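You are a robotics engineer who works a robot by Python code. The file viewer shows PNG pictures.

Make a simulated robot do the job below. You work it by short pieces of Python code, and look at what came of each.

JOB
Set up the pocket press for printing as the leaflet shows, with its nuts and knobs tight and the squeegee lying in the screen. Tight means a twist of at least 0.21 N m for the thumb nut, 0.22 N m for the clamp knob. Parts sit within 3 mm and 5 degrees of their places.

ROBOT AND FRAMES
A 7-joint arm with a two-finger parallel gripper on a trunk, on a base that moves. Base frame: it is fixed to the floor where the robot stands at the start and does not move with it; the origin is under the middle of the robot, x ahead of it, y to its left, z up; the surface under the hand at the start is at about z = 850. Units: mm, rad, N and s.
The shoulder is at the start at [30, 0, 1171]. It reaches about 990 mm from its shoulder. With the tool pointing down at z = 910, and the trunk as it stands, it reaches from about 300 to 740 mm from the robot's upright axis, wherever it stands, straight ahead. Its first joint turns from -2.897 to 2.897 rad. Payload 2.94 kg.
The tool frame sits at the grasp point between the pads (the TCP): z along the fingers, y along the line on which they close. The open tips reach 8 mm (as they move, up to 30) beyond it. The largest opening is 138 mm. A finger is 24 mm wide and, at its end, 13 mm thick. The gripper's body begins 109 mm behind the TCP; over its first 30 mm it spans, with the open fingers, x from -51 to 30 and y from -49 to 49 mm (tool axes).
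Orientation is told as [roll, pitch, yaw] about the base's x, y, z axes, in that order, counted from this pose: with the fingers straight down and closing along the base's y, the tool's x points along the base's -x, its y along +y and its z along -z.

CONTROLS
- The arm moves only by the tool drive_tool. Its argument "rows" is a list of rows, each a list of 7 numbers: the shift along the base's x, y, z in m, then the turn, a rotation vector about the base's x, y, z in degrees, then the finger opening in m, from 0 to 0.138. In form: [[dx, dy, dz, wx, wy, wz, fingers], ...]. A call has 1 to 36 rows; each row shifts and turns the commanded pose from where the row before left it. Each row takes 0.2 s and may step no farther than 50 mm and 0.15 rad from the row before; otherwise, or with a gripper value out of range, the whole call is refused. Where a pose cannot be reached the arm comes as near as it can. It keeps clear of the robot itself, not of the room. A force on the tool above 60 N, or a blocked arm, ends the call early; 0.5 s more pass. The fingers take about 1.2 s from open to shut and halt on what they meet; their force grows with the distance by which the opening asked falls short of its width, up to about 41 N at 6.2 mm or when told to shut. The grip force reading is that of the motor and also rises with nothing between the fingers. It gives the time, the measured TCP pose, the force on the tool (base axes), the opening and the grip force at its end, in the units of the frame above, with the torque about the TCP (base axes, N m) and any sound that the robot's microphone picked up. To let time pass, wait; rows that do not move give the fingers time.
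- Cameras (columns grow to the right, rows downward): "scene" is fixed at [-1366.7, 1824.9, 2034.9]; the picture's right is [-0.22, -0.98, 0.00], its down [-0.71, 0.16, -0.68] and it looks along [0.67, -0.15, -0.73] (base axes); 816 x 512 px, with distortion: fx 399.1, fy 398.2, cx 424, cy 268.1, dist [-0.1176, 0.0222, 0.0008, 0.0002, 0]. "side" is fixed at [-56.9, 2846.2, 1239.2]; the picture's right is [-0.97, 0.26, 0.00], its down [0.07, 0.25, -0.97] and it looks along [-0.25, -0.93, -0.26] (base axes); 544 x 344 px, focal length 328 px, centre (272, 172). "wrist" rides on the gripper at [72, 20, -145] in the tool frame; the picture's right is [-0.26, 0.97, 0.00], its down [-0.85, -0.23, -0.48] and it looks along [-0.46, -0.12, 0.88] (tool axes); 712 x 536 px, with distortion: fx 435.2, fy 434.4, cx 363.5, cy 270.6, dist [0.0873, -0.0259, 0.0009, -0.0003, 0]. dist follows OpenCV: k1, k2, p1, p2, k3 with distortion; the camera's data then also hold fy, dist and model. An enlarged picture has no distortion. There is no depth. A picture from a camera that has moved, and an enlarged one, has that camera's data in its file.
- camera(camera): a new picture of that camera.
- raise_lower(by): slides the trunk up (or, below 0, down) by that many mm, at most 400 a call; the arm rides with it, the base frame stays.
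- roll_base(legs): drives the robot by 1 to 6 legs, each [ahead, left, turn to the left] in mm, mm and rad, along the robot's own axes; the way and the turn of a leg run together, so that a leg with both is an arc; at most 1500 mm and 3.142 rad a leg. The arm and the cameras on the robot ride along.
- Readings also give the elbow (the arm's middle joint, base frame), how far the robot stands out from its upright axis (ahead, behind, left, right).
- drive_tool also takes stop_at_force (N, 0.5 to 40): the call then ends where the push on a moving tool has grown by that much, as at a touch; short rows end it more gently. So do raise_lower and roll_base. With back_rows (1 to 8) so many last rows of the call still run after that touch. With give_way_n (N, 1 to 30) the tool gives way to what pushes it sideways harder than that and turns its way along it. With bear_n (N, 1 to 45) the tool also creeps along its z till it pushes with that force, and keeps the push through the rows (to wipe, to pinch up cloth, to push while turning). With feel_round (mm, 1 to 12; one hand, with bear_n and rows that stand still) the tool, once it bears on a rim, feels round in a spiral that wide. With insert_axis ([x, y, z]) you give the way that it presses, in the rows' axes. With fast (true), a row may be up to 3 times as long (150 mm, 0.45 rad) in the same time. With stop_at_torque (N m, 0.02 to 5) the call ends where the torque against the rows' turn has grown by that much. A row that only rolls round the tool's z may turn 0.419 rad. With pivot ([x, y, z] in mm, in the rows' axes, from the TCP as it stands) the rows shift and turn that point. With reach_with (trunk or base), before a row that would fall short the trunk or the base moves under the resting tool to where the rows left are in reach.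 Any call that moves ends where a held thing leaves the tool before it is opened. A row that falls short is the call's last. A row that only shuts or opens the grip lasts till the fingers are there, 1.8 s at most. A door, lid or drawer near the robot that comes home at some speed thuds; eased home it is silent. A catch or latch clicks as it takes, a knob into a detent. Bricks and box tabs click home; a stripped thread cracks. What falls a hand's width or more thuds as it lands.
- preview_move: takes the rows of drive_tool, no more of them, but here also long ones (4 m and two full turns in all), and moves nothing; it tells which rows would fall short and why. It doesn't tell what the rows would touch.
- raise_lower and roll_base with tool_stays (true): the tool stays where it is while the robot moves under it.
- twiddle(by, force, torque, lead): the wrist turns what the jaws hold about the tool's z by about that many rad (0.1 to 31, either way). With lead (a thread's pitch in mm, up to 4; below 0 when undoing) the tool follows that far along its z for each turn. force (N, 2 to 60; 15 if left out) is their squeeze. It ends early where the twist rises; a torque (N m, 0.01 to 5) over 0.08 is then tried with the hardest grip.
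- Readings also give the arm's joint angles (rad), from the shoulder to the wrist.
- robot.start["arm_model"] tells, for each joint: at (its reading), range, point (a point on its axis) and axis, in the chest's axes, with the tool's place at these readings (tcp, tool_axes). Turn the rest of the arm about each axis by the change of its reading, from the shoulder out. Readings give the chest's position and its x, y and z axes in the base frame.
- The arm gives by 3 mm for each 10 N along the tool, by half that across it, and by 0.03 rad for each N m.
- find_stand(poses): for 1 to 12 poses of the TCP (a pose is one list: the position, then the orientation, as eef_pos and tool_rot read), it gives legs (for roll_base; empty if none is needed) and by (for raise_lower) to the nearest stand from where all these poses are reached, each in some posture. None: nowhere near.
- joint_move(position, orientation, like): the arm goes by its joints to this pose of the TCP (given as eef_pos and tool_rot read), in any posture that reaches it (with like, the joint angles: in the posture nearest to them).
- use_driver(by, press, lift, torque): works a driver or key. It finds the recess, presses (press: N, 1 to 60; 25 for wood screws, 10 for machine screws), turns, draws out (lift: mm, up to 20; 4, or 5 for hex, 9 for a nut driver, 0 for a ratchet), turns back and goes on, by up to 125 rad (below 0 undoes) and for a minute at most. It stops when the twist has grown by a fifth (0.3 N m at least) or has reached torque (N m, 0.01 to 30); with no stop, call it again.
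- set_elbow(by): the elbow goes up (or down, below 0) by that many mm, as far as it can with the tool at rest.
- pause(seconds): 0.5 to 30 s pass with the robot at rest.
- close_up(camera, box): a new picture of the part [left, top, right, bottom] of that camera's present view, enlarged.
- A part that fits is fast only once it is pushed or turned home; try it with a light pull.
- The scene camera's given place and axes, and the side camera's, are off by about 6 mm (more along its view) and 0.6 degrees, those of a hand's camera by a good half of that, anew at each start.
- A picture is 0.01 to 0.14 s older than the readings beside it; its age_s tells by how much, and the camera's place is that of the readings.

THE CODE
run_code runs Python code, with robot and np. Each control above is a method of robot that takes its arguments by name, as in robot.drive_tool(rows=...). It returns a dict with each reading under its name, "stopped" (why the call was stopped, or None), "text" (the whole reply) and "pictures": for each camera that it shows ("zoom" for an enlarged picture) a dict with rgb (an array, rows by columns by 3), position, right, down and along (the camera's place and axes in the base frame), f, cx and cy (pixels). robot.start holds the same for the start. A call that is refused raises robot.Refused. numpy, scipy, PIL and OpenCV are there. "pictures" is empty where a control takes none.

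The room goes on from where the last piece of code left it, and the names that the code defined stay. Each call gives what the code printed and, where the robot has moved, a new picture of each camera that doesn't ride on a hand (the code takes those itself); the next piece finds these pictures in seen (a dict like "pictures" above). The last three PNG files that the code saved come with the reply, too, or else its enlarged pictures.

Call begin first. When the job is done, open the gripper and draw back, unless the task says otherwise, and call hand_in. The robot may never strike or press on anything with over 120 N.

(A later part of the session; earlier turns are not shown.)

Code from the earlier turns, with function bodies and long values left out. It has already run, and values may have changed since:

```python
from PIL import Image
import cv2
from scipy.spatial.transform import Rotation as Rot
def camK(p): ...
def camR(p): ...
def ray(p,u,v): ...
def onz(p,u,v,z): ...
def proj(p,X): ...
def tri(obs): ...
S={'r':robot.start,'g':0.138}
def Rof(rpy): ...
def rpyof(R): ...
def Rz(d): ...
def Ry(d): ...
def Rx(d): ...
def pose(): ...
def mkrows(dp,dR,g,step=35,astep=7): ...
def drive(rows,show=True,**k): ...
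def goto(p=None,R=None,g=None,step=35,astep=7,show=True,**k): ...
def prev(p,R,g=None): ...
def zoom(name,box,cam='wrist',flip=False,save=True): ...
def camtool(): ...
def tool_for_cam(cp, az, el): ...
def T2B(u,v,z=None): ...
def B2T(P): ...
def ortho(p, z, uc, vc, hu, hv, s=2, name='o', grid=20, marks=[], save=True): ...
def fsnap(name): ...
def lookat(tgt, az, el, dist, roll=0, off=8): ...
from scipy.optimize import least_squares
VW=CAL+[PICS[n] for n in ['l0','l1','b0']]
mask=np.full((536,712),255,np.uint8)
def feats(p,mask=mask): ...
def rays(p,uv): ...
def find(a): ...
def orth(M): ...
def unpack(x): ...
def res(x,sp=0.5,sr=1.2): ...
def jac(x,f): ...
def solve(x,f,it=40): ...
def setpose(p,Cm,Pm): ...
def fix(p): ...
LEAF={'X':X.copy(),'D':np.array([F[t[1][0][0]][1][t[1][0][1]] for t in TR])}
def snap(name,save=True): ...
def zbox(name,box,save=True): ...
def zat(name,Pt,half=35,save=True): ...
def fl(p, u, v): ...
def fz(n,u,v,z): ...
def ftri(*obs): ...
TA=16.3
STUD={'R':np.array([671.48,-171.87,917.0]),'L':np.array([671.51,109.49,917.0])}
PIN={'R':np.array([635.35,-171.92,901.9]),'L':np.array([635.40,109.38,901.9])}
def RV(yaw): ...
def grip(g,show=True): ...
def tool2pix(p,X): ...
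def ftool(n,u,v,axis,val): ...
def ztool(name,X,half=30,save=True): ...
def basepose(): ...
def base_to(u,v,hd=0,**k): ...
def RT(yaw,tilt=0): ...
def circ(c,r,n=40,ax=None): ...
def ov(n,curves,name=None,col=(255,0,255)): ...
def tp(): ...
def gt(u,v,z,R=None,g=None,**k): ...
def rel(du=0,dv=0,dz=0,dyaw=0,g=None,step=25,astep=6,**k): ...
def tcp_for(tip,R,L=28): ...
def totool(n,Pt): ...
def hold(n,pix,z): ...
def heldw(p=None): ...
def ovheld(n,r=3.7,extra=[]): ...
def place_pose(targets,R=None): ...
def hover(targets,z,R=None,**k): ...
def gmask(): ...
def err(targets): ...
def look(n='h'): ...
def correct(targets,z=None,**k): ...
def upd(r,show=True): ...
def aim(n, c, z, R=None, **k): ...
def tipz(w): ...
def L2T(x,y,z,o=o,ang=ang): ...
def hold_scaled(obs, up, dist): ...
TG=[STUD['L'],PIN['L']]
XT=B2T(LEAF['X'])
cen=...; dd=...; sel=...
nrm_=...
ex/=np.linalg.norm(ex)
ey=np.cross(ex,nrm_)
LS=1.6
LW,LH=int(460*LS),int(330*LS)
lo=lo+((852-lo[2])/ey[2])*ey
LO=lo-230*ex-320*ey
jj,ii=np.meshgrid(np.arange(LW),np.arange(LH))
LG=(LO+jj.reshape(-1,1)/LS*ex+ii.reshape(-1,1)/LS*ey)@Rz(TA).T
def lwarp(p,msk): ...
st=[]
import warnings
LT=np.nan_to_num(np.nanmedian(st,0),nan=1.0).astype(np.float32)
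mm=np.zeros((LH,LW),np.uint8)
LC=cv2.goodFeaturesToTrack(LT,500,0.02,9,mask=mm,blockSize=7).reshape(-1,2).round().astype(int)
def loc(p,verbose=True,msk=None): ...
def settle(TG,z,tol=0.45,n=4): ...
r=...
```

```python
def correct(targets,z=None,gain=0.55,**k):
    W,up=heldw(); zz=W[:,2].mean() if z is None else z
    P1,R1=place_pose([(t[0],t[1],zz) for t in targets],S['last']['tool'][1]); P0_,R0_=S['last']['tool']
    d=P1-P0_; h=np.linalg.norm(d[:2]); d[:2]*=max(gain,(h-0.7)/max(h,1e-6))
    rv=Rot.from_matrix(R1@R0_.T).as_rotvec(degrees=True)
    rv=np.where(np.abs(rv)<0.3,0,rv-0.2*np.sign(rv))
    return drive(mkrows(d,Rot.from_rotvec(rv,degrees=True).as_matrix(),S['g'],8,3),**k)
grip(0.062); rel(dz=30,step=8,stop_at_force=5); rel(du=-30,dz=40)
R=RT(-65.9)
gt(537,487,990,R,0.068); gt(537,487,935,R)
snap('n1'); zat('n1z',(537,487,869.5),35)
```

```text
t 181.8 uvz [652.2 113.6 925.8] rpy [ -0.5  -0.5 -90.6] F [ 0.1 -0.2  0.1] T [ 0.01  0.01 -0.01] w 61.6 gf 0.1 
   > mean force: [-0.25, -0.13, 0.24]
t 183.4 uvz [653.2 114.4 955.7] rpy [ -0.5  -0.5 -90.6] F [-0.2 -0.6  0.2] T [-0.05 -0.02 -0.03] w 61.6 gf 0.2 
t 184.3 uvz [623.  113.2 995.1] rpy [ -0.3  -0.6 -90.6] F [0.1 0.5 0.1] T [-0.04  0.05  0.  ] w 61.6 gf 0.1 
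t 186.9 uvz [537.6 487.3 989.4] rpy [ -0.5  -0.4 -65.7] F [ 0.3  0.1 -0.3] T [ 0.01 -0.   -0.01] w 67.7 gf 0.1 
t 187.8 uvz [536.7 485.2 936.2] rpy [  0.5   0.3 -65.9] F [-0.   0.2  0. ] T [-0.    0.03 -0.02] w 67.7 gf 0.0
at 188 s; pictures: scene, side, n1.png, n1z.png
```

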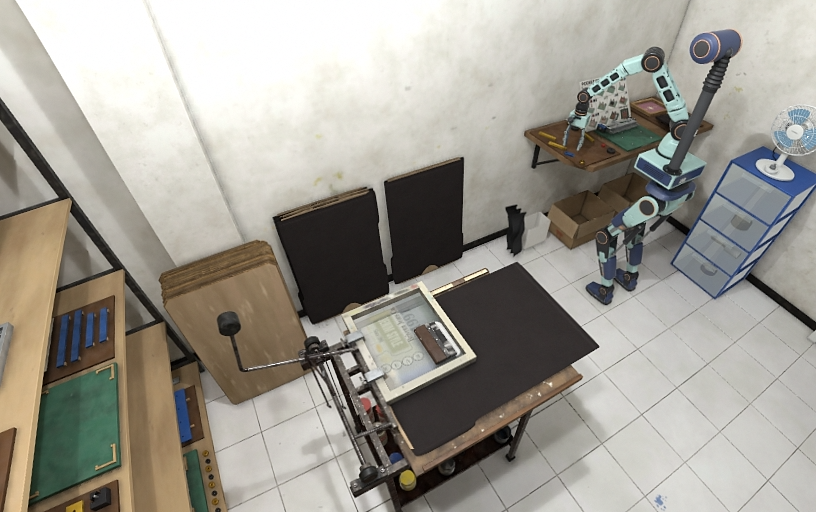

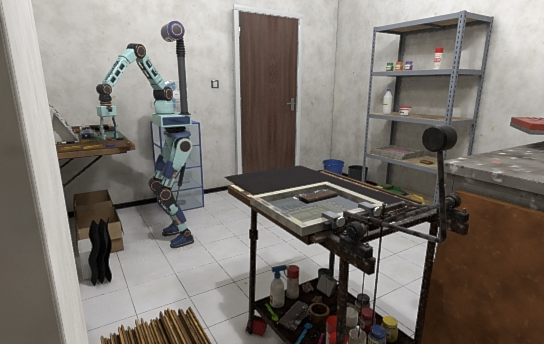

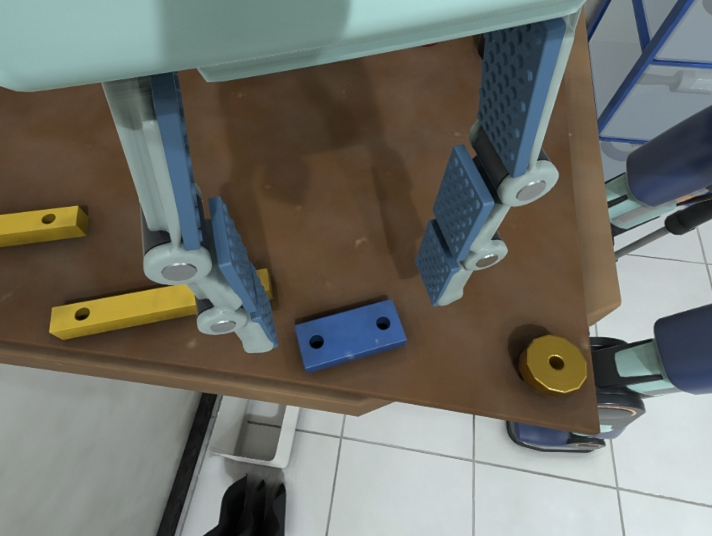

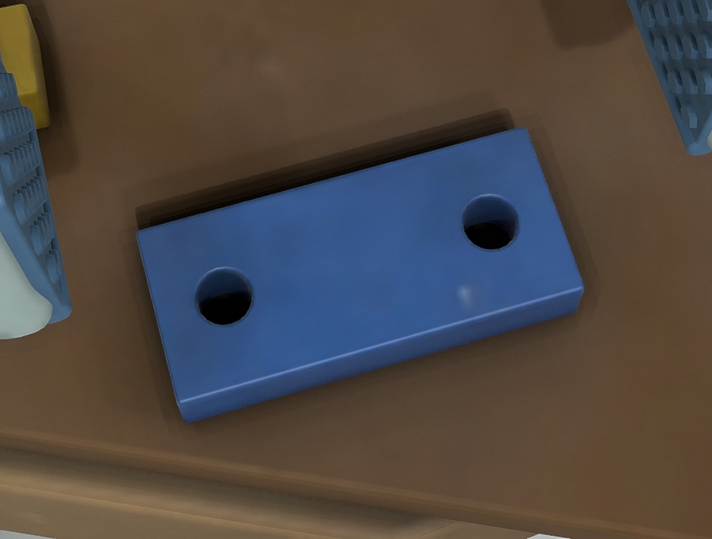

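```python
a,b=fz('n1z',224,295.5,869.5),fz('n1z',490,222,869.5); print(a,b,np.linalg.norm(a-b))
c=(a+b)/2; yaw=np.degrees(np.arctan2(*(a-b)[[1,0]])); print(yaw)
R=RT(yaw-90); cc=c-B2T(R[:,0]*4)
aim('n1',cc,900,R)
snap('n2',save=False); aim('n2',cc,891.5,R,step=3,stop_at_force=4)
grip(0.058); grip(0.04)
snap('n3',save=False); ztool('n3z',(4,0,22),26)
```

```text
[553.21 492.94 869.5 ] [520.45 477.74 869.5 ] 36.112933284669616
24.901030617355087
t 189.0 uvz [539.6 483.5 900.1] rpy [ -0.1   0.  -65.2] F [ 0.1 -0.8  0.5] T [ 0.03  0.01 -0.02] w 67.7 gf 0.3 
t 190.0 uvz [537.8 481.7 890.3] rpy [ -0.1   0.  -65.2] F [0.1 0.7 0.4] T [-0.   -0.01  0.03] w 67.7 gf 0.2 
t 190.7 uvz [537.9 481.9 890.3] rpy [ -0.1   0.  -65.2] F [-0.1 -0.2 -0.1] T [-0.02 -0.    0.01] w 57.6 gf 0.2 
   > mean force: [-0.04, -0.15, 0.02]
t 191.4 uvz [537.8 481.8 890.4] rpy [ -0.1   0.  -65.2] F [-0.1  0.   0.4] T [0.   0.   0.01] w 53.4 gf 41.1 
   > mean force: [-0.2, -0.16, 0.35]
at 191 s; pictures: scene, side, n3z.png
```

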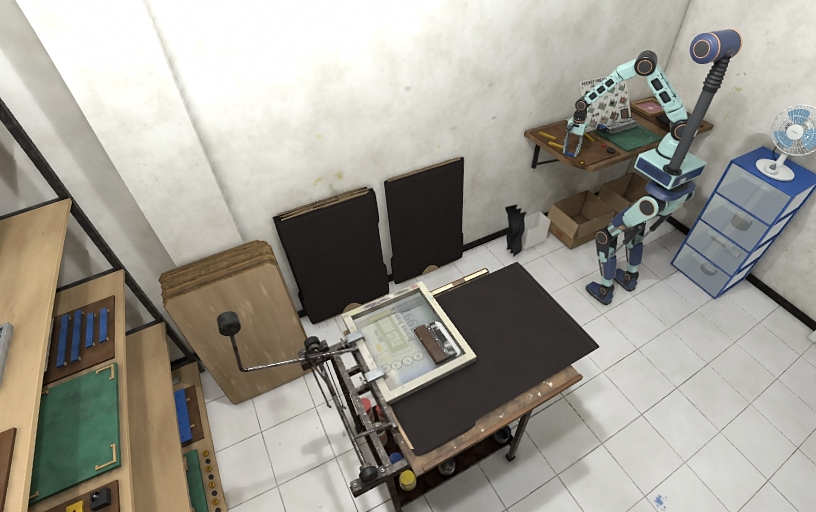

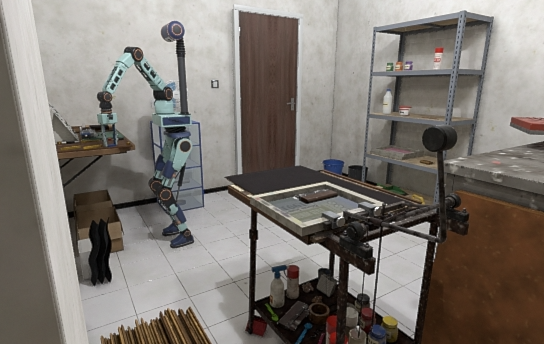

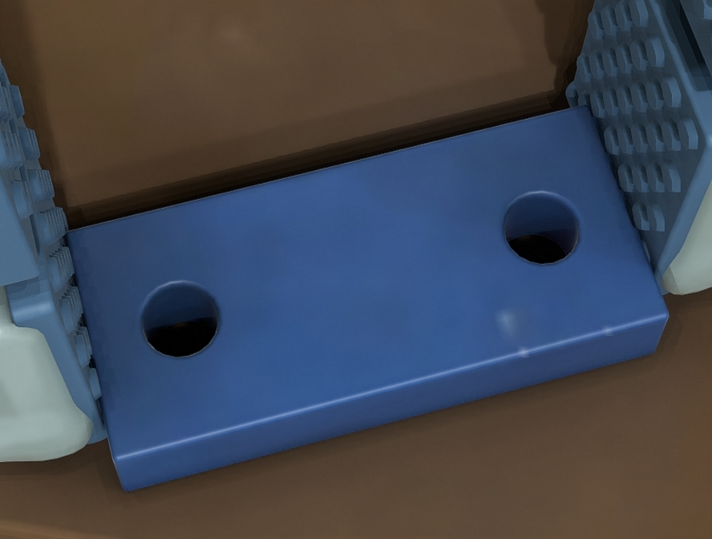

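```python
hold('n3z',[(181,318),(542,227.5)],869.7)
rel(dz=8,step=4); rel(dz=110)
TG=[STUD['R'],PIN['R']]
P_,R_=place_pose([(t[0],t[1],965) for t in TG])
gt(580,200,1010,R_); gt(620,-170,1010)
hover(TG,945,step=15)
settle(TG,930)
zat('hz',(653,-172,915),38); ovheld('hz',extra=[circ(t,2) for t in TG])
```

```text
held [[  5.12  17.39  20.36]
 [  5.18 -18.44  20.43]] up [ 0. -0. -1.] world [array([551.2 , 493.64, 869.7 ]), array([518.64, 478.69, 869.7 ])] 35.831486004826004
t 192.2 uvz [538.2 481.4 899.8] rpy [ -0.1   0.  -65.2] F [-0.3 -0.5 -0.3] T [ 0.01 -0.01 -0.02] w 53.4 gf 40.7 
t 193.6 uvz [ 537.8  481.8 1008.9] rpy [ -0.2   0.  -65.2] F [ 0.2 -0.4 -0.1] T [-0.05  0.01 -0.01] w 53.4 gf 40.2 
t 195.8 uvz [ 579.8  199.  1010.2] rpy [  0.1  -0.1 -89.8] F [-0.5 -0.1 -0.6] T [0.   0.01 0.02] w 53.4 gf 40.3 
t 198.4 uvz [ 619.  -168.7 1010.1] rpy [  0.3   0.2 -89.6] F [ 0.4  0.1 -0.7] T [ 0.01 -0.02 -0.01] w 53.4 gf 40.2 
t 199.6 uvz [ 654.6 -177.7  965. ] rpy [ -0.1  -0.2 -89.7] F [-0.1 -0.4 -0.7] T [-0.04 -0.03  0.04] w 53.4 gf 40.7 
loc n 45 d [ 0.63 -1.05 -0.56] [-0.53  0.09  0.27] res 0.05
held at [[673.2, -173.94, 944.49], [637.37, -174.1, 944.49]] err [-1.87  2.12] dyaw -0.19 tilt [-0.01  0.25]
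loc n 42 d [ 0.37 -1.31 -0.69] [-0.34  0.01  0.49] res 0.06
held at [[672.13, -172.43, 929.09], [636.3, -172.57, 929.11]] err [-0.8  0.6] dyaw -0.15 tilt [0.03 0.22]
loc n 45 d [ 0.41 -1.58 -0.92] [-0.49 -0.04  0.33] res 0.05
held at [[671.36, -171.22, 931.01], [635.53, -171.38, 931.23]] err [-0.03 -0.59] dyaw -0.19 tilt [0.36 0.1 ]
loc n 43 d [ 0.44 -0.93 -0.24] [-0.14  0.04  0.31] res 0.05
held at [[671.3, -171.67, 929.35], [635.47, -171.83, 929.59]] err [ 0.03 -0.15] dyaw -0.17 tilt [0.38 0.06]
at 202 s; pictures: scene, side, hz.png
```

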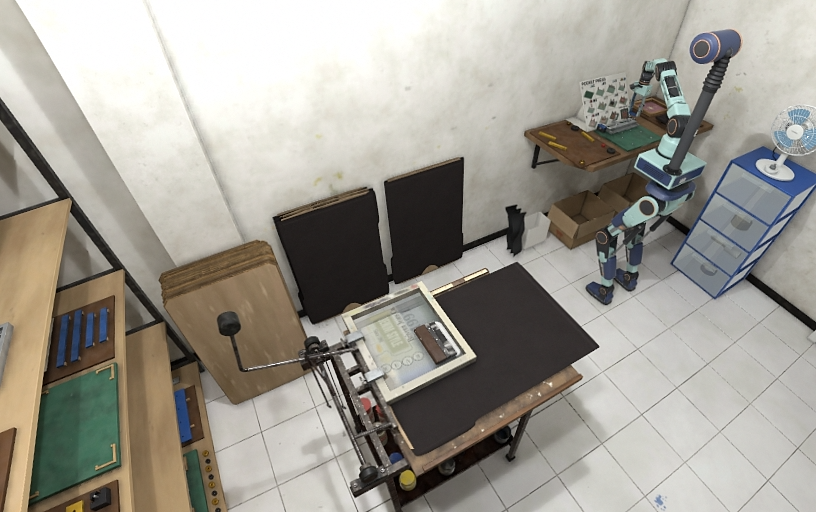

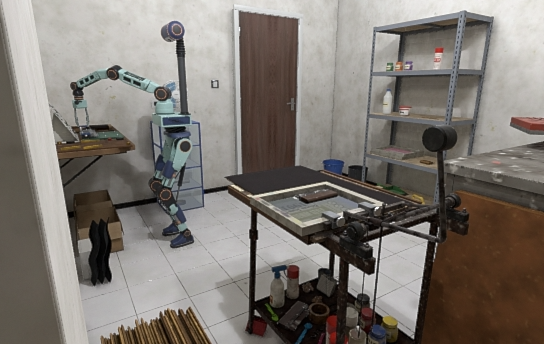

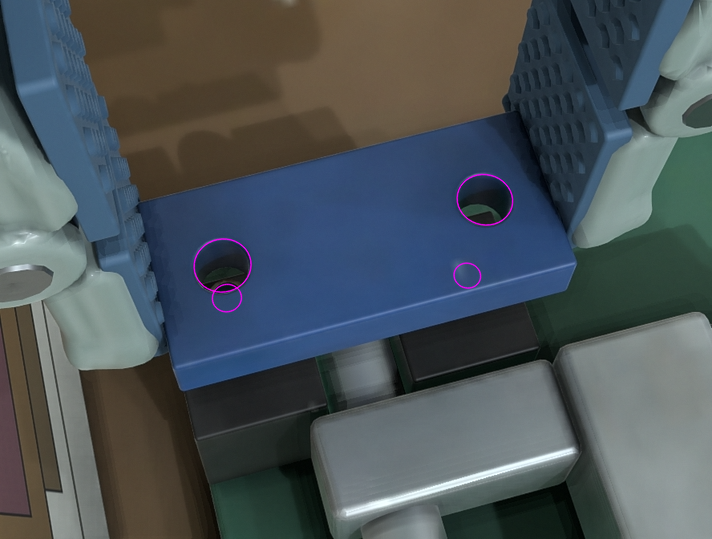

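```python
r=rel(dz=-12,step=2,stop_at_force=5)
look(); err(TG)
if not r['stopped']:
    r=rel(dz=-18,step=2.5,stop_at_force=6)
    look(); err(TG)
zat('hz',(653,-172,900),32)
```

```text
t 203.1 uvz [ 654.  -176.1  938.6] rpy [ -0.3  -0.1 -89.7] F [-0.2  0.1 -0.1] T [ 0.01 -0.   -0.01] w 53.4 gf 40.7 
loc n 39 d [ 0.28 -1.41 -0.4 ] [-0.41 -0.07  0.29] res 0.05
held at [[671.95, -172.12, 917.66], [636.12, -172.29, 917.86]] err [-0.62  0.31] dyaw -0.19 tilt [0.32 0.07]
t 205.4 uvz [ 653.5 -175.5  926. ] rpy [ -0.1  -0.1 -89.6] F [-1.  -1.2  2. ] T [ 0.05 -0.03  0.04] w 53.4 gf 40.6 STOP
   > stopped in row 8: the force on the tool changed by as much as was asked
loc n 40 d [ 1.27 -1.32 -0.44] [-0.04 -0.11 -0.22] res 0.07
held at [[671.74, -171.83, 904.9], [635.91, -172.03, 904.86]] err [-0.41  0.03] dyaw -0.25 tilt [-0.06  0.04]
at 205 s; pictures: scene, side, hz.png
```

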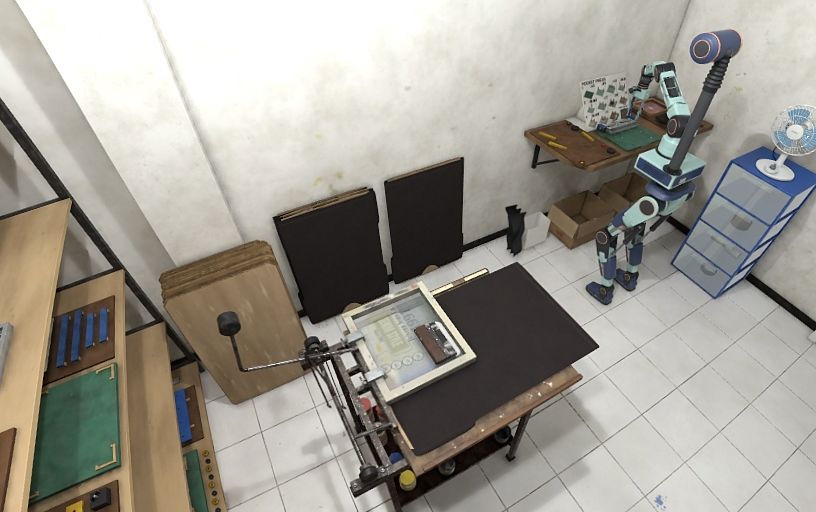

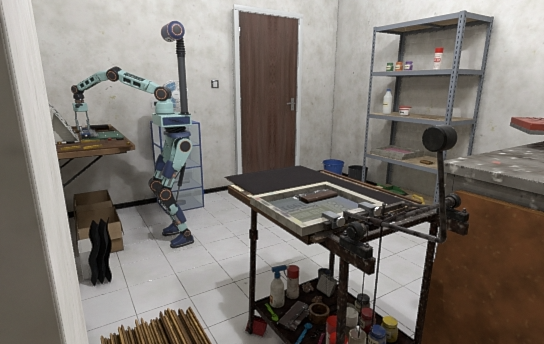

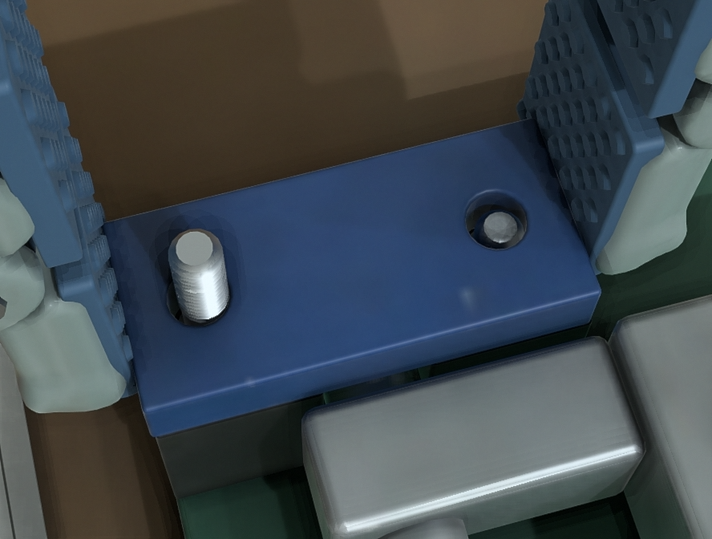

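```python
grip(0.062); rel(dz=30,step=8,stop_at_force=5); rel(du=-30,dz=50)
print(ftri(('t0',141,457),('n1',556,362),('g1b',51,45)))
gt(560,200,1010,RT(-40)); gt(440,485,990,RT(0),0.050); gt(437,486,935)
snap('u1'); zat('u1z',(437,486,872),25)
```

```text
t 206.0 uvz [ 653.7 -175.9  925.3] rpy [ -0.2  -0.1 -90. ] F [ 0.6  0.3 -0.4] T [-0.   -0.01 -0.01] w 61.6 gf 0.9 
   > mean force: [-0.03, 0.12, 0.74]
t 207.6 uvz [ 653.6 -175.6  954.3] rpy [ -0.2  -0.1 -90.1] F [-0.2  0.7  0.4] T [-0.03 -0.    0.02] w 61.6 gf 0.1 
t 208.6 uvz [ 622.8 -175.5 1004.4] rpy [ -0.1  -0.1 -90. ] F [-0.2 -0.2  0.3] T [0.04 0.02 0.  ] w 61.6 gf 0.1 
(array([436.8 , 487.1 , 876.04]), array([0.3, 0.8, 1.5]))
t 211.2 uvz [ 560.1  199.4 1010. ] rpy [ -0.4  -0.2 -39.9] F [ 0.7 -0.8  0.1] T [0.02 0.05 0.  ] w 61.6 gf 0.1 
t 213.4 uvz [438.  486.2 991.2] rpy [0.  0.2 0.1] F [ 0.   0.1 -0.5] T [-0.01  0.01  0.  ] w 49.5 gf 0.1 
t 214.3 uvz [439.8 485.7 934.6] rpy [0.2 0.3 0. ] F [-0.3 -0.7 -0.4] T [ 0.03 -0.05 -0.02] w 49.5 gf 0.1
at 214 s; pictures: scene, side, u1.png, u1z.png
```

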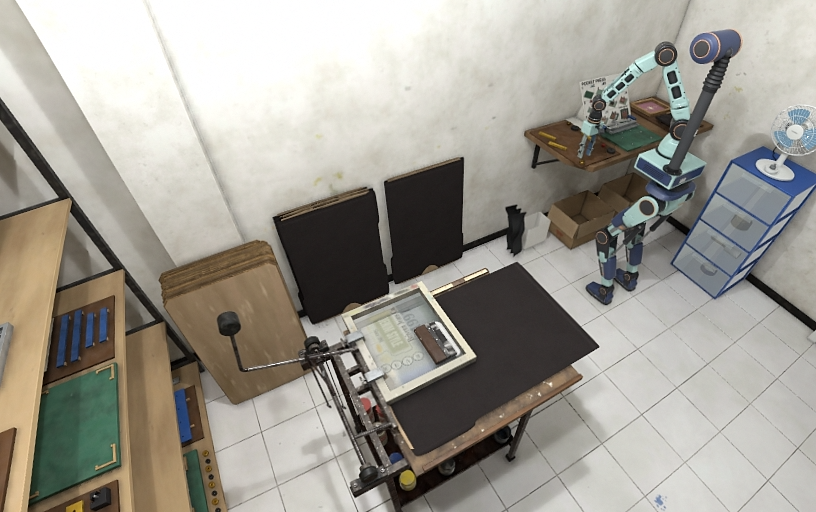

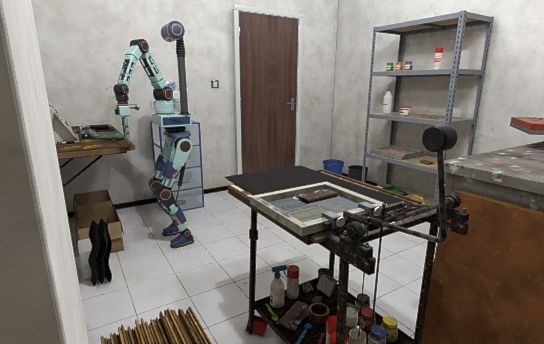

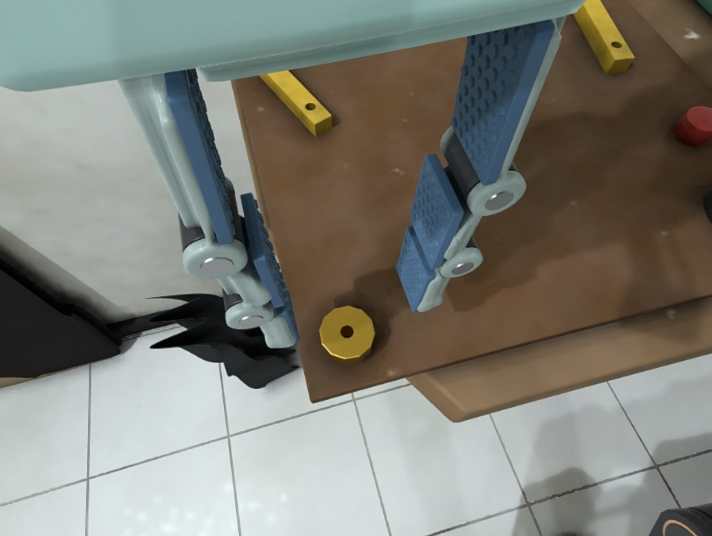

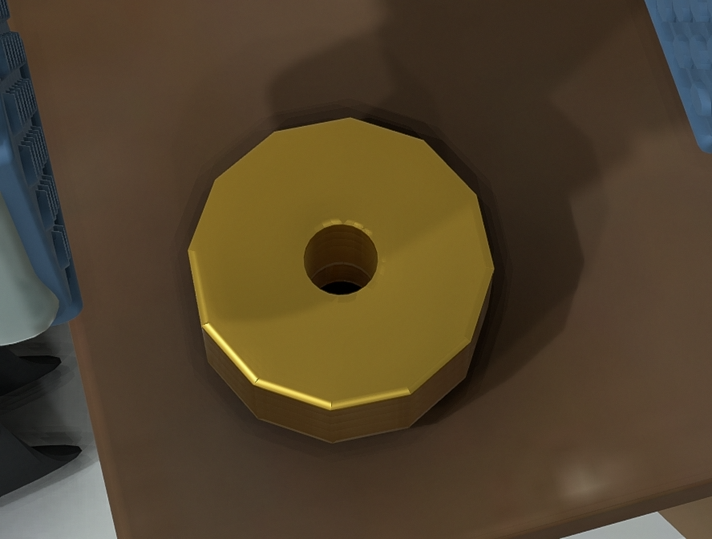

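```python
for zt in (872,874,876):
    print(zt,fz('u1z',331,409,zt),fz('u1z',333,443,860),fz('u1z',256,385,zt),fz('u1z',260,420,860))
def poly12(n,pix,z):
    V=np.array([fz(n,u,v,z) for u,v in pix]); A=np.c_[2*V[:,:2],np.ones(len(V))]; s=np.linalg.lstsq(A,(V[:,:2]**2).sum(1),rcond=None)[0]; c=s[:2]
    an=np.arctan2(V[:,1]-c[1],V[:,0]-c[0]); ph=np.degrees(np.angle(np.exp(12j*an).sum())/12)
    print('c',c,'R',np.sqrt(s[2]+c@c),'vertex phase',ph); return c,ph
c,ph=poly12('u1z',[(350,117),(425,139),(477,194),(494,268),(472,342),(411,394),(331,409),(201,325),(188,250),(214,180),(274,131)],874)
print(fz('u1z',341,259,874),np.linalg.norm(fz('u1z',304,259,874)-fz('u1z',378,259,874)))
```

```text
872 [424.91 491.6  872.  ] [425.04 491.48 860.  ] [428.85 497.6  872.  ] [429.01 497.61 860.  ]
874 [424.35 491.74 874.  ] [425.04 491.48 860.  ] [428.25 497.67 874.  ] [429.01 497.61 860.  ]
876 [423.79 491.87 876.  ] [425.04 491.48 860.  ] [427.66 497.75 876.  ] [429.01 497.61 860.  ]
c [437.74 487.16] R 14.210261826710738 vertex phase 11.183613378945479
[437.7  487.17 874.  ] 6.83351571370832
at 214 s; pictures: none, as the robot has not moved
```

```python
c=fz('u1z',341,259,872); R=RT(-3.8)
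aim('u1',c,902,R,g=0.040)
snap('u2',save=False); ztool('u2z',(0,0,30),22)
```

```text
t 215.3 uvz [438.7 486.7 901.3] rpy [-0.1  0.1 -3.9] F [ 0.2 -1.  -0.1] T [ 0.05 -0.03 -0.01] w 39.5 gf 0.3
at 215 s; pictures: scene, side, u2z.png
```

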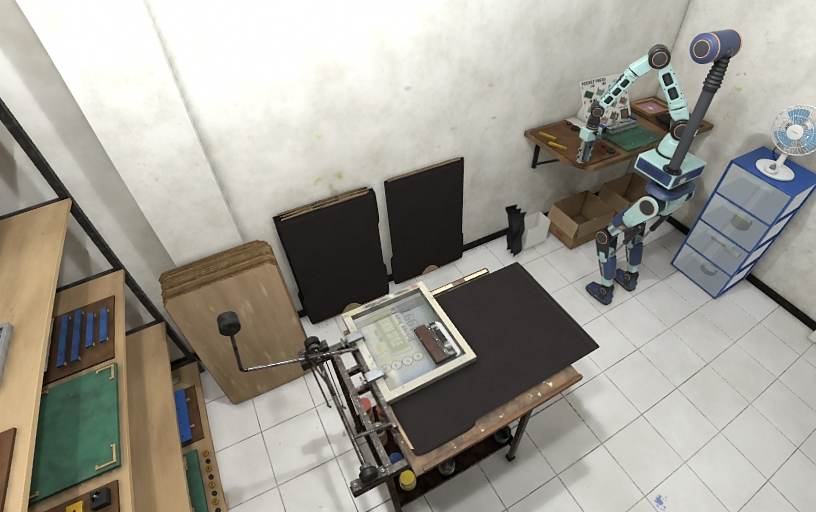

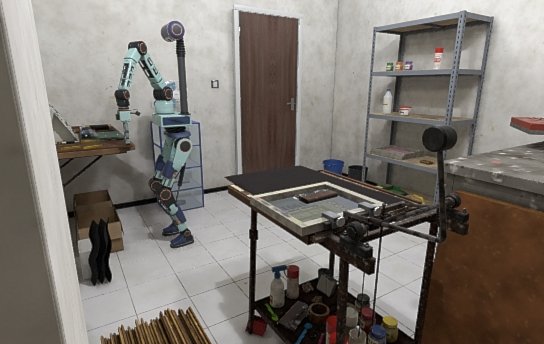

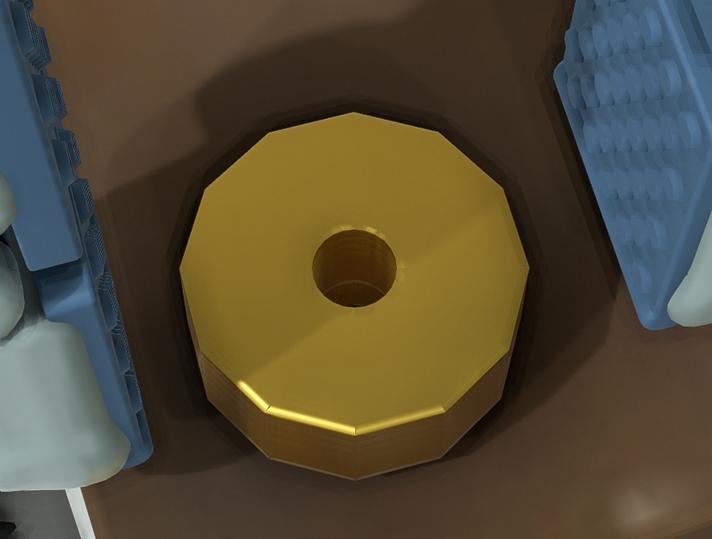

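```python
c=fz('u2z',354.5,268,872); print(c,totool('u2z',c))
aim('u2',c,892,R,step=3,stop_at_force=4)
grip(0.031); grip(0.015)
snap('u3',save=False); ztool('u3z',(0,0,20),22)
```

```text
[437.96 486.55 872.  ] [-0.25 -0.01 30.32]
t 216.6 uvz [437.8 488.1 892. ] rpy [ 0.3 -0.2 -3.9] F [0.9 0.2 0.2] T [ 0.01  0.02 -0.01] w 39.5 gf 0.1 
t 217.2 uvz [437.9 488.2 891.9] rpy [ 0.3 -0.2 -3.9] F [-0.5  0.2  0.5] T [-0.02 -0.01  0.01] w 30.8 gf 0.1 
   > mean force: [0.37, -0.16, -0.36]
t 217.9 uvz [437.9 488.2 891.9] rpy [ 0.3 -0.2 -3.9] F [-0.3 -0.2 -0.8] T [-0.    0.02 -0.04] w 25.9 gf 40.6 
   > mean force: [0.11, 0.0, -0.1]
at 218 s; pictures: scene, side, u3z.png
```

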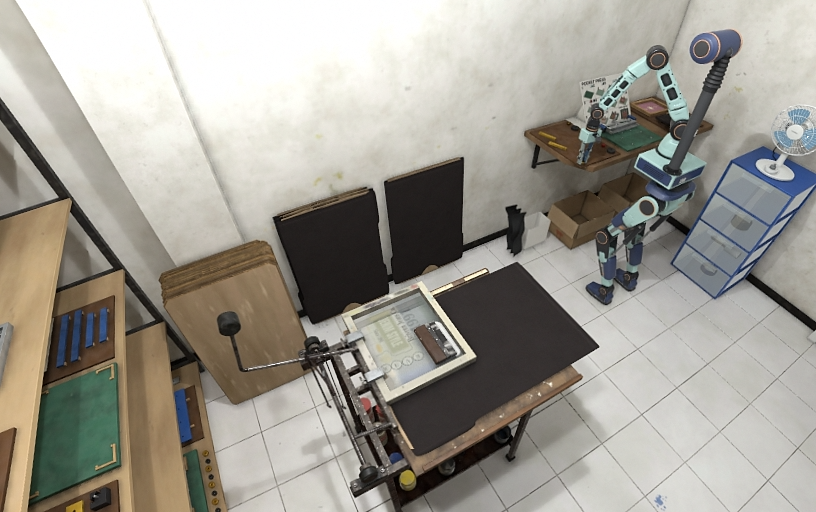

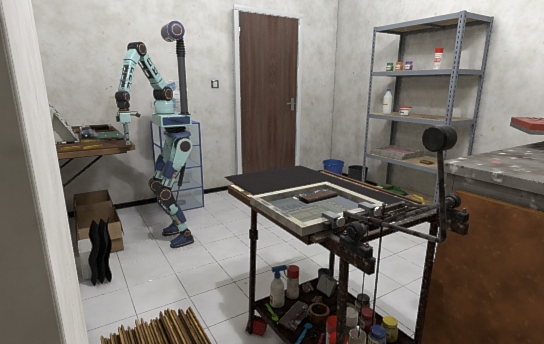

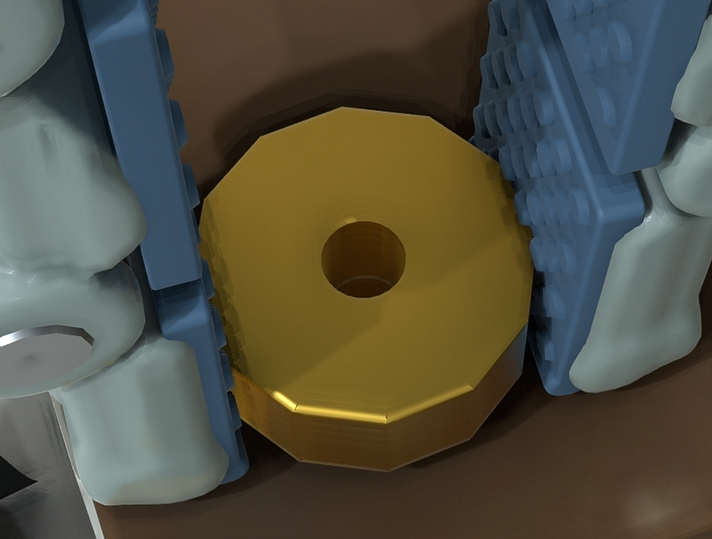

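```python
hold('u3z',[(363.5,259)],872)
rel(dz=8,step=4); rel(dz=110)
TG=[STUD['L']]
gt(620,150,1010,RT(0))
hover(TG,950,RT(0),step=15)
settle(TG,933,tol=0.35,n=5)
ztool('hz',(0,0,25),28); ovheld('hz',3.4,extra=[circ(t,2) for t in TG])
```

```text
held [[-0.51 -0.86 19.55]] up [-0.    0.01 -1.  ] world [array([439.14, 487.52, 872.  ])] 0.0
t 218.8 uvz [438.6 487.1 898.7] rpy [ 0.3 -0.1 -3.9] F [ 0.1  0.2 -0.7] T [ 0.01  0.02 -0.01] w 25.9 gf 40.2 
t 220.2 uvz [ 437.9  487.8 1010.7] rpy [ 0.3 -0.1 -3.9] F [-0.2 -0.2 -0.6] T [ 0.    0.   -0.01] w 25.9 gf 41.0 
t 223.0 uvz [ 621.2  149.3 1007.5] rpy [-0.2  0.   0.2] F [ 0.6 -0.4  0.5] T [-0.07 -0.04 -0.03] w 25.9 gf 40.8 
t 224.4 uvz [671.3 110.2 970.6] rpy [ 0.3 -0.1  0.1] F [ 0.1 -0.4 -0.6] T [-0.02 -0.02 -0.03] w 25.9 gf 40.5 
loc n 83 d [ 1.02  1.56 -0.62] [-0.04  0.3  -0.14] res 0.06
held at [[672.54, 110.77, 951.0]] err [-1.03 -1.28] dyaw 0.00 tilt [0.04 0.05]
loc n 71 d [-0.1   1.28 -0.57] [-0.03  0.22 -0.1 ] res 0.06
held at [[671.56, 109.62, 932.47]] err [-0.05 -0.13] dyaw 0.00 tilt [0.11 0.09]
at 225 s; pictures: scene, side, hz.png
```

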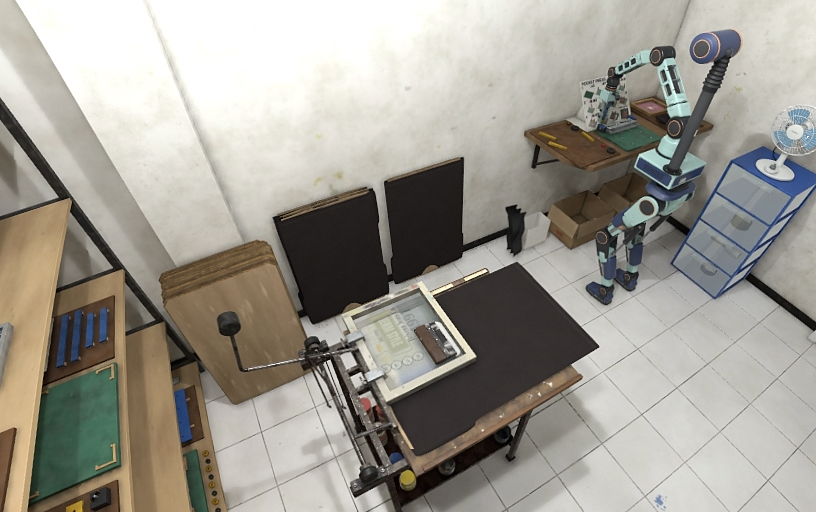

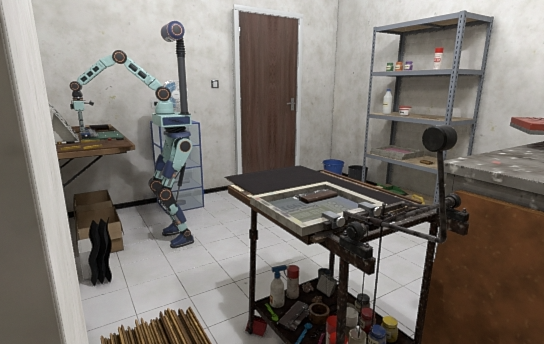

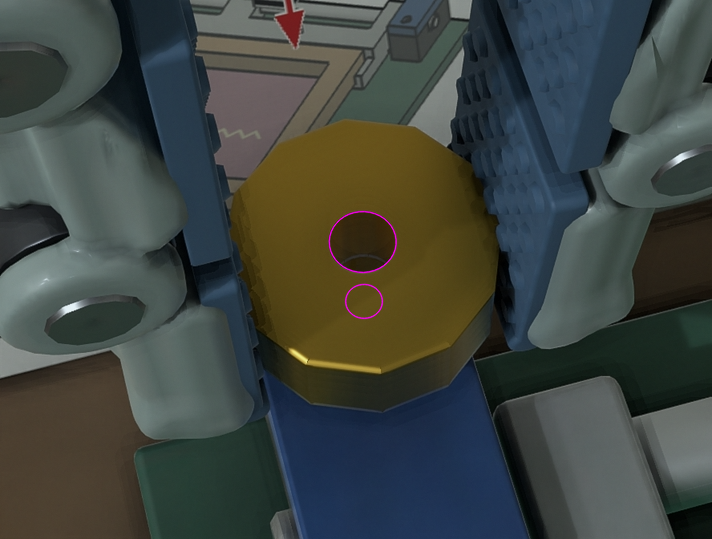

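```python
r=rel(dz=-10,step=1,stop_at_force=4)
look(); err(TG); upd(robot.pause(seconds=0.6))
print(S['r']['text'])
ztool('hz',(0,0,25),28); ovheld('hz',3.4,extra=[circ(t,2) for t in TG])
```

```text
t 227.5 uvz [670.7 108.8 943.9] rpy [ 0.1 -0.3  0.1] F [ 2.5 -1.4  0.8] T [ 0.01 -0.06  0.01] w 25.9 gf 41.2 
loc n 60 d [ 1.44  1.27 -0.36] [ 0.36 -0.12  0.92] res 0.05
held at [[672.57, 109.49, 923.5]] err [-1.06 -0.  ] dyaw 0.00 tilt [-0.18  0.24]
t 228.1 uvz [670.7 108.8 943.8] rpy [ 0.1 -0.3  0.1] F [ 2.5 -1.5  1.2] T [-0.05 -0.1  -0.04] w 25.9 gf 40.9 
   > mean force: [2.99, -0.9, 0.53]
time: 228.1
eef_pos: [613.2, 292.7, 943.8]
tool_rot: [0.002, -0.005, 0.286]
wrist_force: [2.8, -0.7, 1.2]
mean force: [2.99, -0.9, 0.53]
ft_torque: [-0.02, -0.11, -0.04]
gripper_width: 25.9
gripper_force: 40.9
joint angles: [0.176, 0.735, -0.047, 1.538, 0.045, 0.864, -0.243]
elbow: [323.0, 274.6, 1414.1]
trunk travel left (down, up): [-392.0, 62.0]
robot x, y, heading: [26.7, 240.0, 0.284]
stands out: [626.0, 283.0, 283.0, 283.0]
chest position: [29.2, 241.5, 1171.2]
chest axes: [[0.9596, 0.2814, -0.0002], [-0.2814, 0.9596, 0.0001], [0.0002, -0.0001, 1.0]]
at 228 s; pictures: scene, side, hz.png
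```

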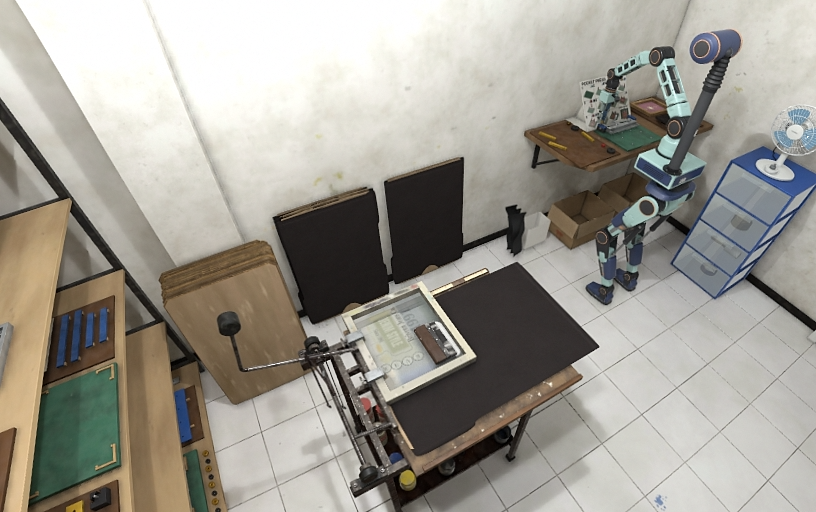

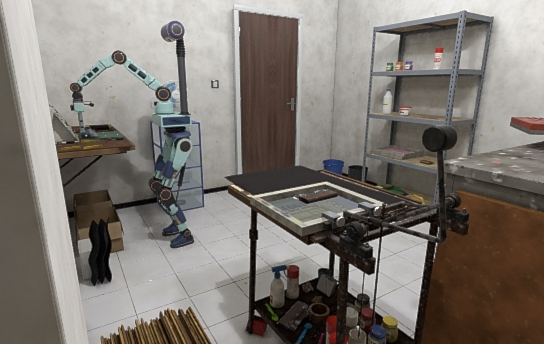

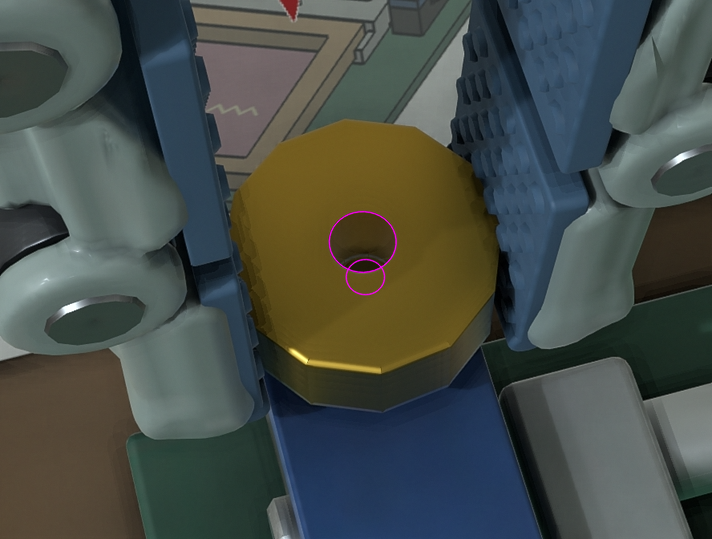

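```python
def meanF(t=0.6,show=True):
    r=upd(robot.pause(seconds=t),False); f=B2T(r['mean force'])
    if show: print('meanF',f,'T',B2T(r['ft_torque']),'z',r['eef_pos'][2])
    return f
rel(du=0.3,dv=-0.2); meanF()
r=rel(dz=-5,step=0.7,stop_at_force=4)
meanF(); look(); err(TG)
ztool('hz',(0,0,25),28)
```

```text
t 228.4 uvz [670.7 108.8 943.8] rpy [ 0.1 -0.3  0.1] F [ 1.5 -2.  -0.2] T [-0.04 -0.06  0.02] w 25.9 gf 40.3 
meanF [ 2.65 -1.05  0.8 ] T [-0.05 -0.05  0.01] z 943.8
t 231.3 uvz [671.9 110.5 941.3] rpy [ 0.2 -0.7  0.2] F [ 2.6 -1.6  0.3] T [ 0.03 -0.01  0.01] w 25.9 gf 40.8 STOP
   > stopped in row 8: the force on the tool changed by as much as was asked
meanF [ 2.56 -1.72  0.16] T [ 0.    0.   -0.03] z 941.3
loc n 56 d [ 0.37 -0.01 -1.07] [ 0.41  0.5  -0.46] res 0.06
held at [[672.62, 109.28, 920.12]] err [-1.11  0.21] dyaw 0.00 tilt [-0.51  0.14]
at 232 s; pictures: scene, side, hz.png
```

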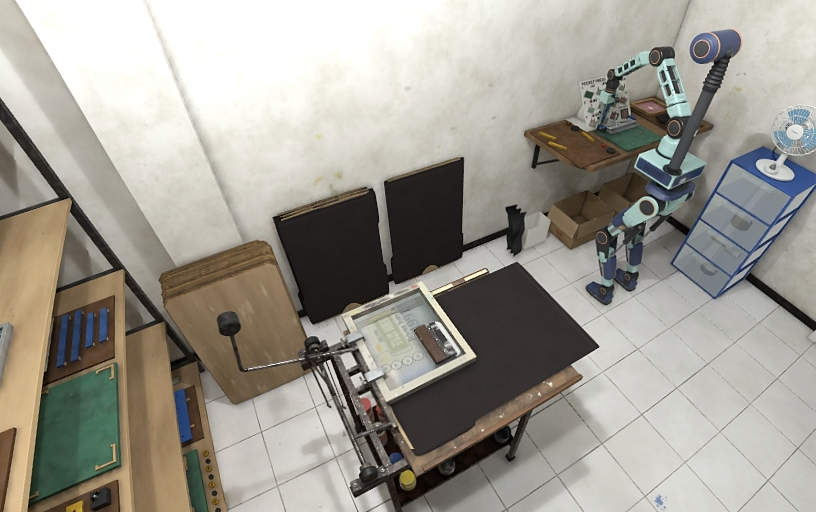

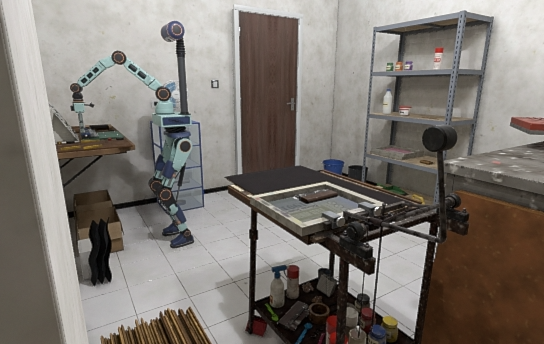

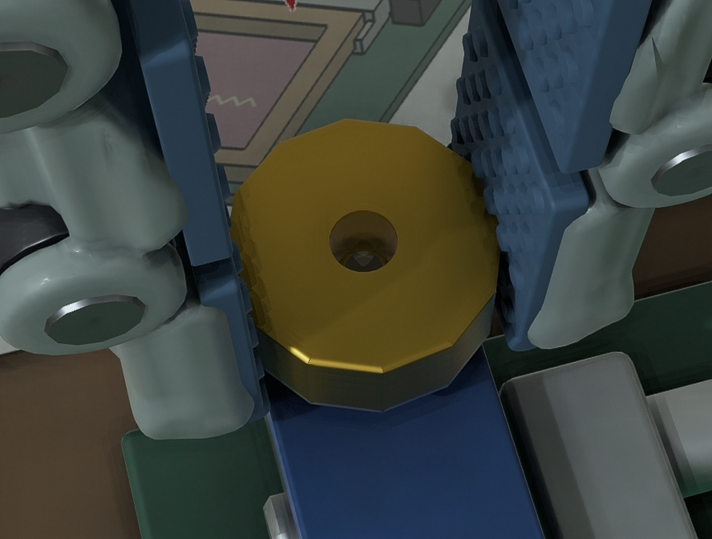

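```python
rel(du=0.4,dv=-0.3); meanF()
r=drive([[0,0,0,0,0,-12,S['g']]]*12,bear_n=3,stop_at_torque=0.12)
print(r['text'])
meanF(); look(); err(TG)
ztool('hz',(0,0,25),28)
```

```text
t 232.2 uvz [671.9 110.5 941.3] rpy [ 0.2 -0.7  0.2] F [ 2.6 -1.6  0.1] T [0.08 0.01 0.01] w 25.9 gf 41.0 
meanF [ 2.61 -1.71 -0.1 ] T [ 0.07 -0.01 -0.02] z 941.3
t 235.7 uvz [670.8 108.7 939.4] rpy [   0.4   -0.6 -144.3] F [-2.6 -2.   0.9] T [-0.06 -0.05  0.03] w 25.9 gf 41.0 
time: 235.7
eef_pos: [613.3, 292.6, 939.4]
tool_rot: [0.007, -0.011, -2.234]
wrist_force: [-1.9, -2.6, 0.9]
ft_torque: [-0.04, -0.06, 0.03]
gripper_width: 25.9
gripper_force: 41.0
joint angles: [-0.213, 0.841, -0.628, 1.536, 0.552, 0.951, 1.936]
elbow: [319.6, 369.0, 1389.7]
joints allow a turn about the tool's z of: [1.396, -5.934]
trunk travel left (down, up): [-391.0, 62.0]
robot x, y, heading: [26.7, 240.0, 0.284]
stands out: [667.0, 283.0, 283.0, 283.0]
chest position: [28.9, 240.6, 1171.6]
chest axes: [[0.9596, 0.2814, 0.0004], [-0.2814, 0.9596, 0.0001], [-0.0003, -0.0002, 1.0]]
meanF [-2.44 -1.42  0.76] T [-0.06 -0.04  0.05] z 939.4
loc n 59 d [ 0.18  0.29 -0.56] [0.17 0.87 0.01] res 0.06
held at [[669.48, 108.79, 919.69]] err [2.03 0.7 ] dyaw 0.00 tilt [0.38 0.37]
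at 236 s; pictures: scene, side, hz.png
```

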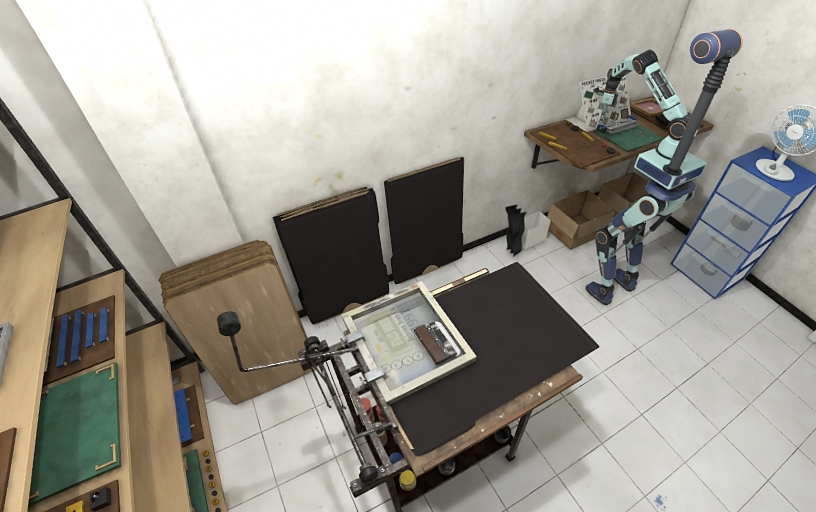

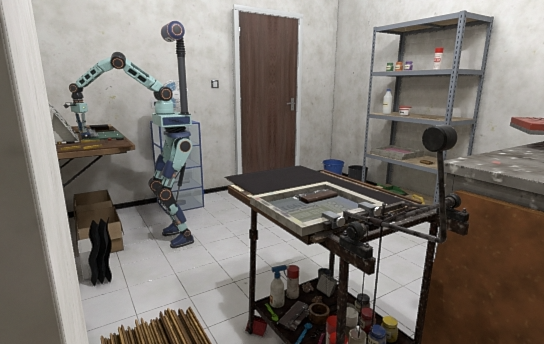

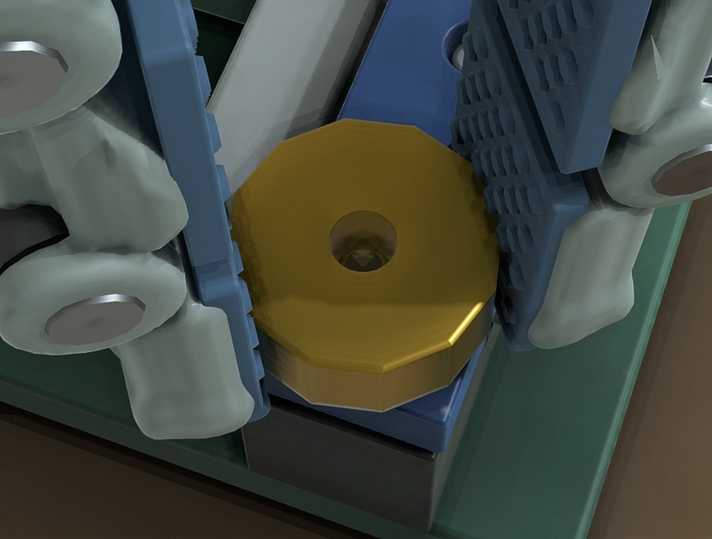

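```python
r=rel(dz=2.5,step=0.5,stop_at_force=5); f=meanF()
look(); err(TG)
```

```text
t 237.4 uvz [670.8 108.7 939.4] rpy [   0.3   -0.6 -144.3] F [-3.8 -3.  -3.4] T [-0.03 -0.08  0.02] w 25.9 gf 41.4 
meanF [-2.17 -2.12 -3.22] T [-0.02 -0.09  0.  ] z 939.4
loc n 60 d [ 0.22  0.26 -0.54] [-0.01  0.83 -1.22] res 0.06
held at [[669.49, 108.78, 919.69]] err [2.02 0.71] dyaw 0.00 tilt [0.43 0.36]
at 238 s; pictures: scene, side
```

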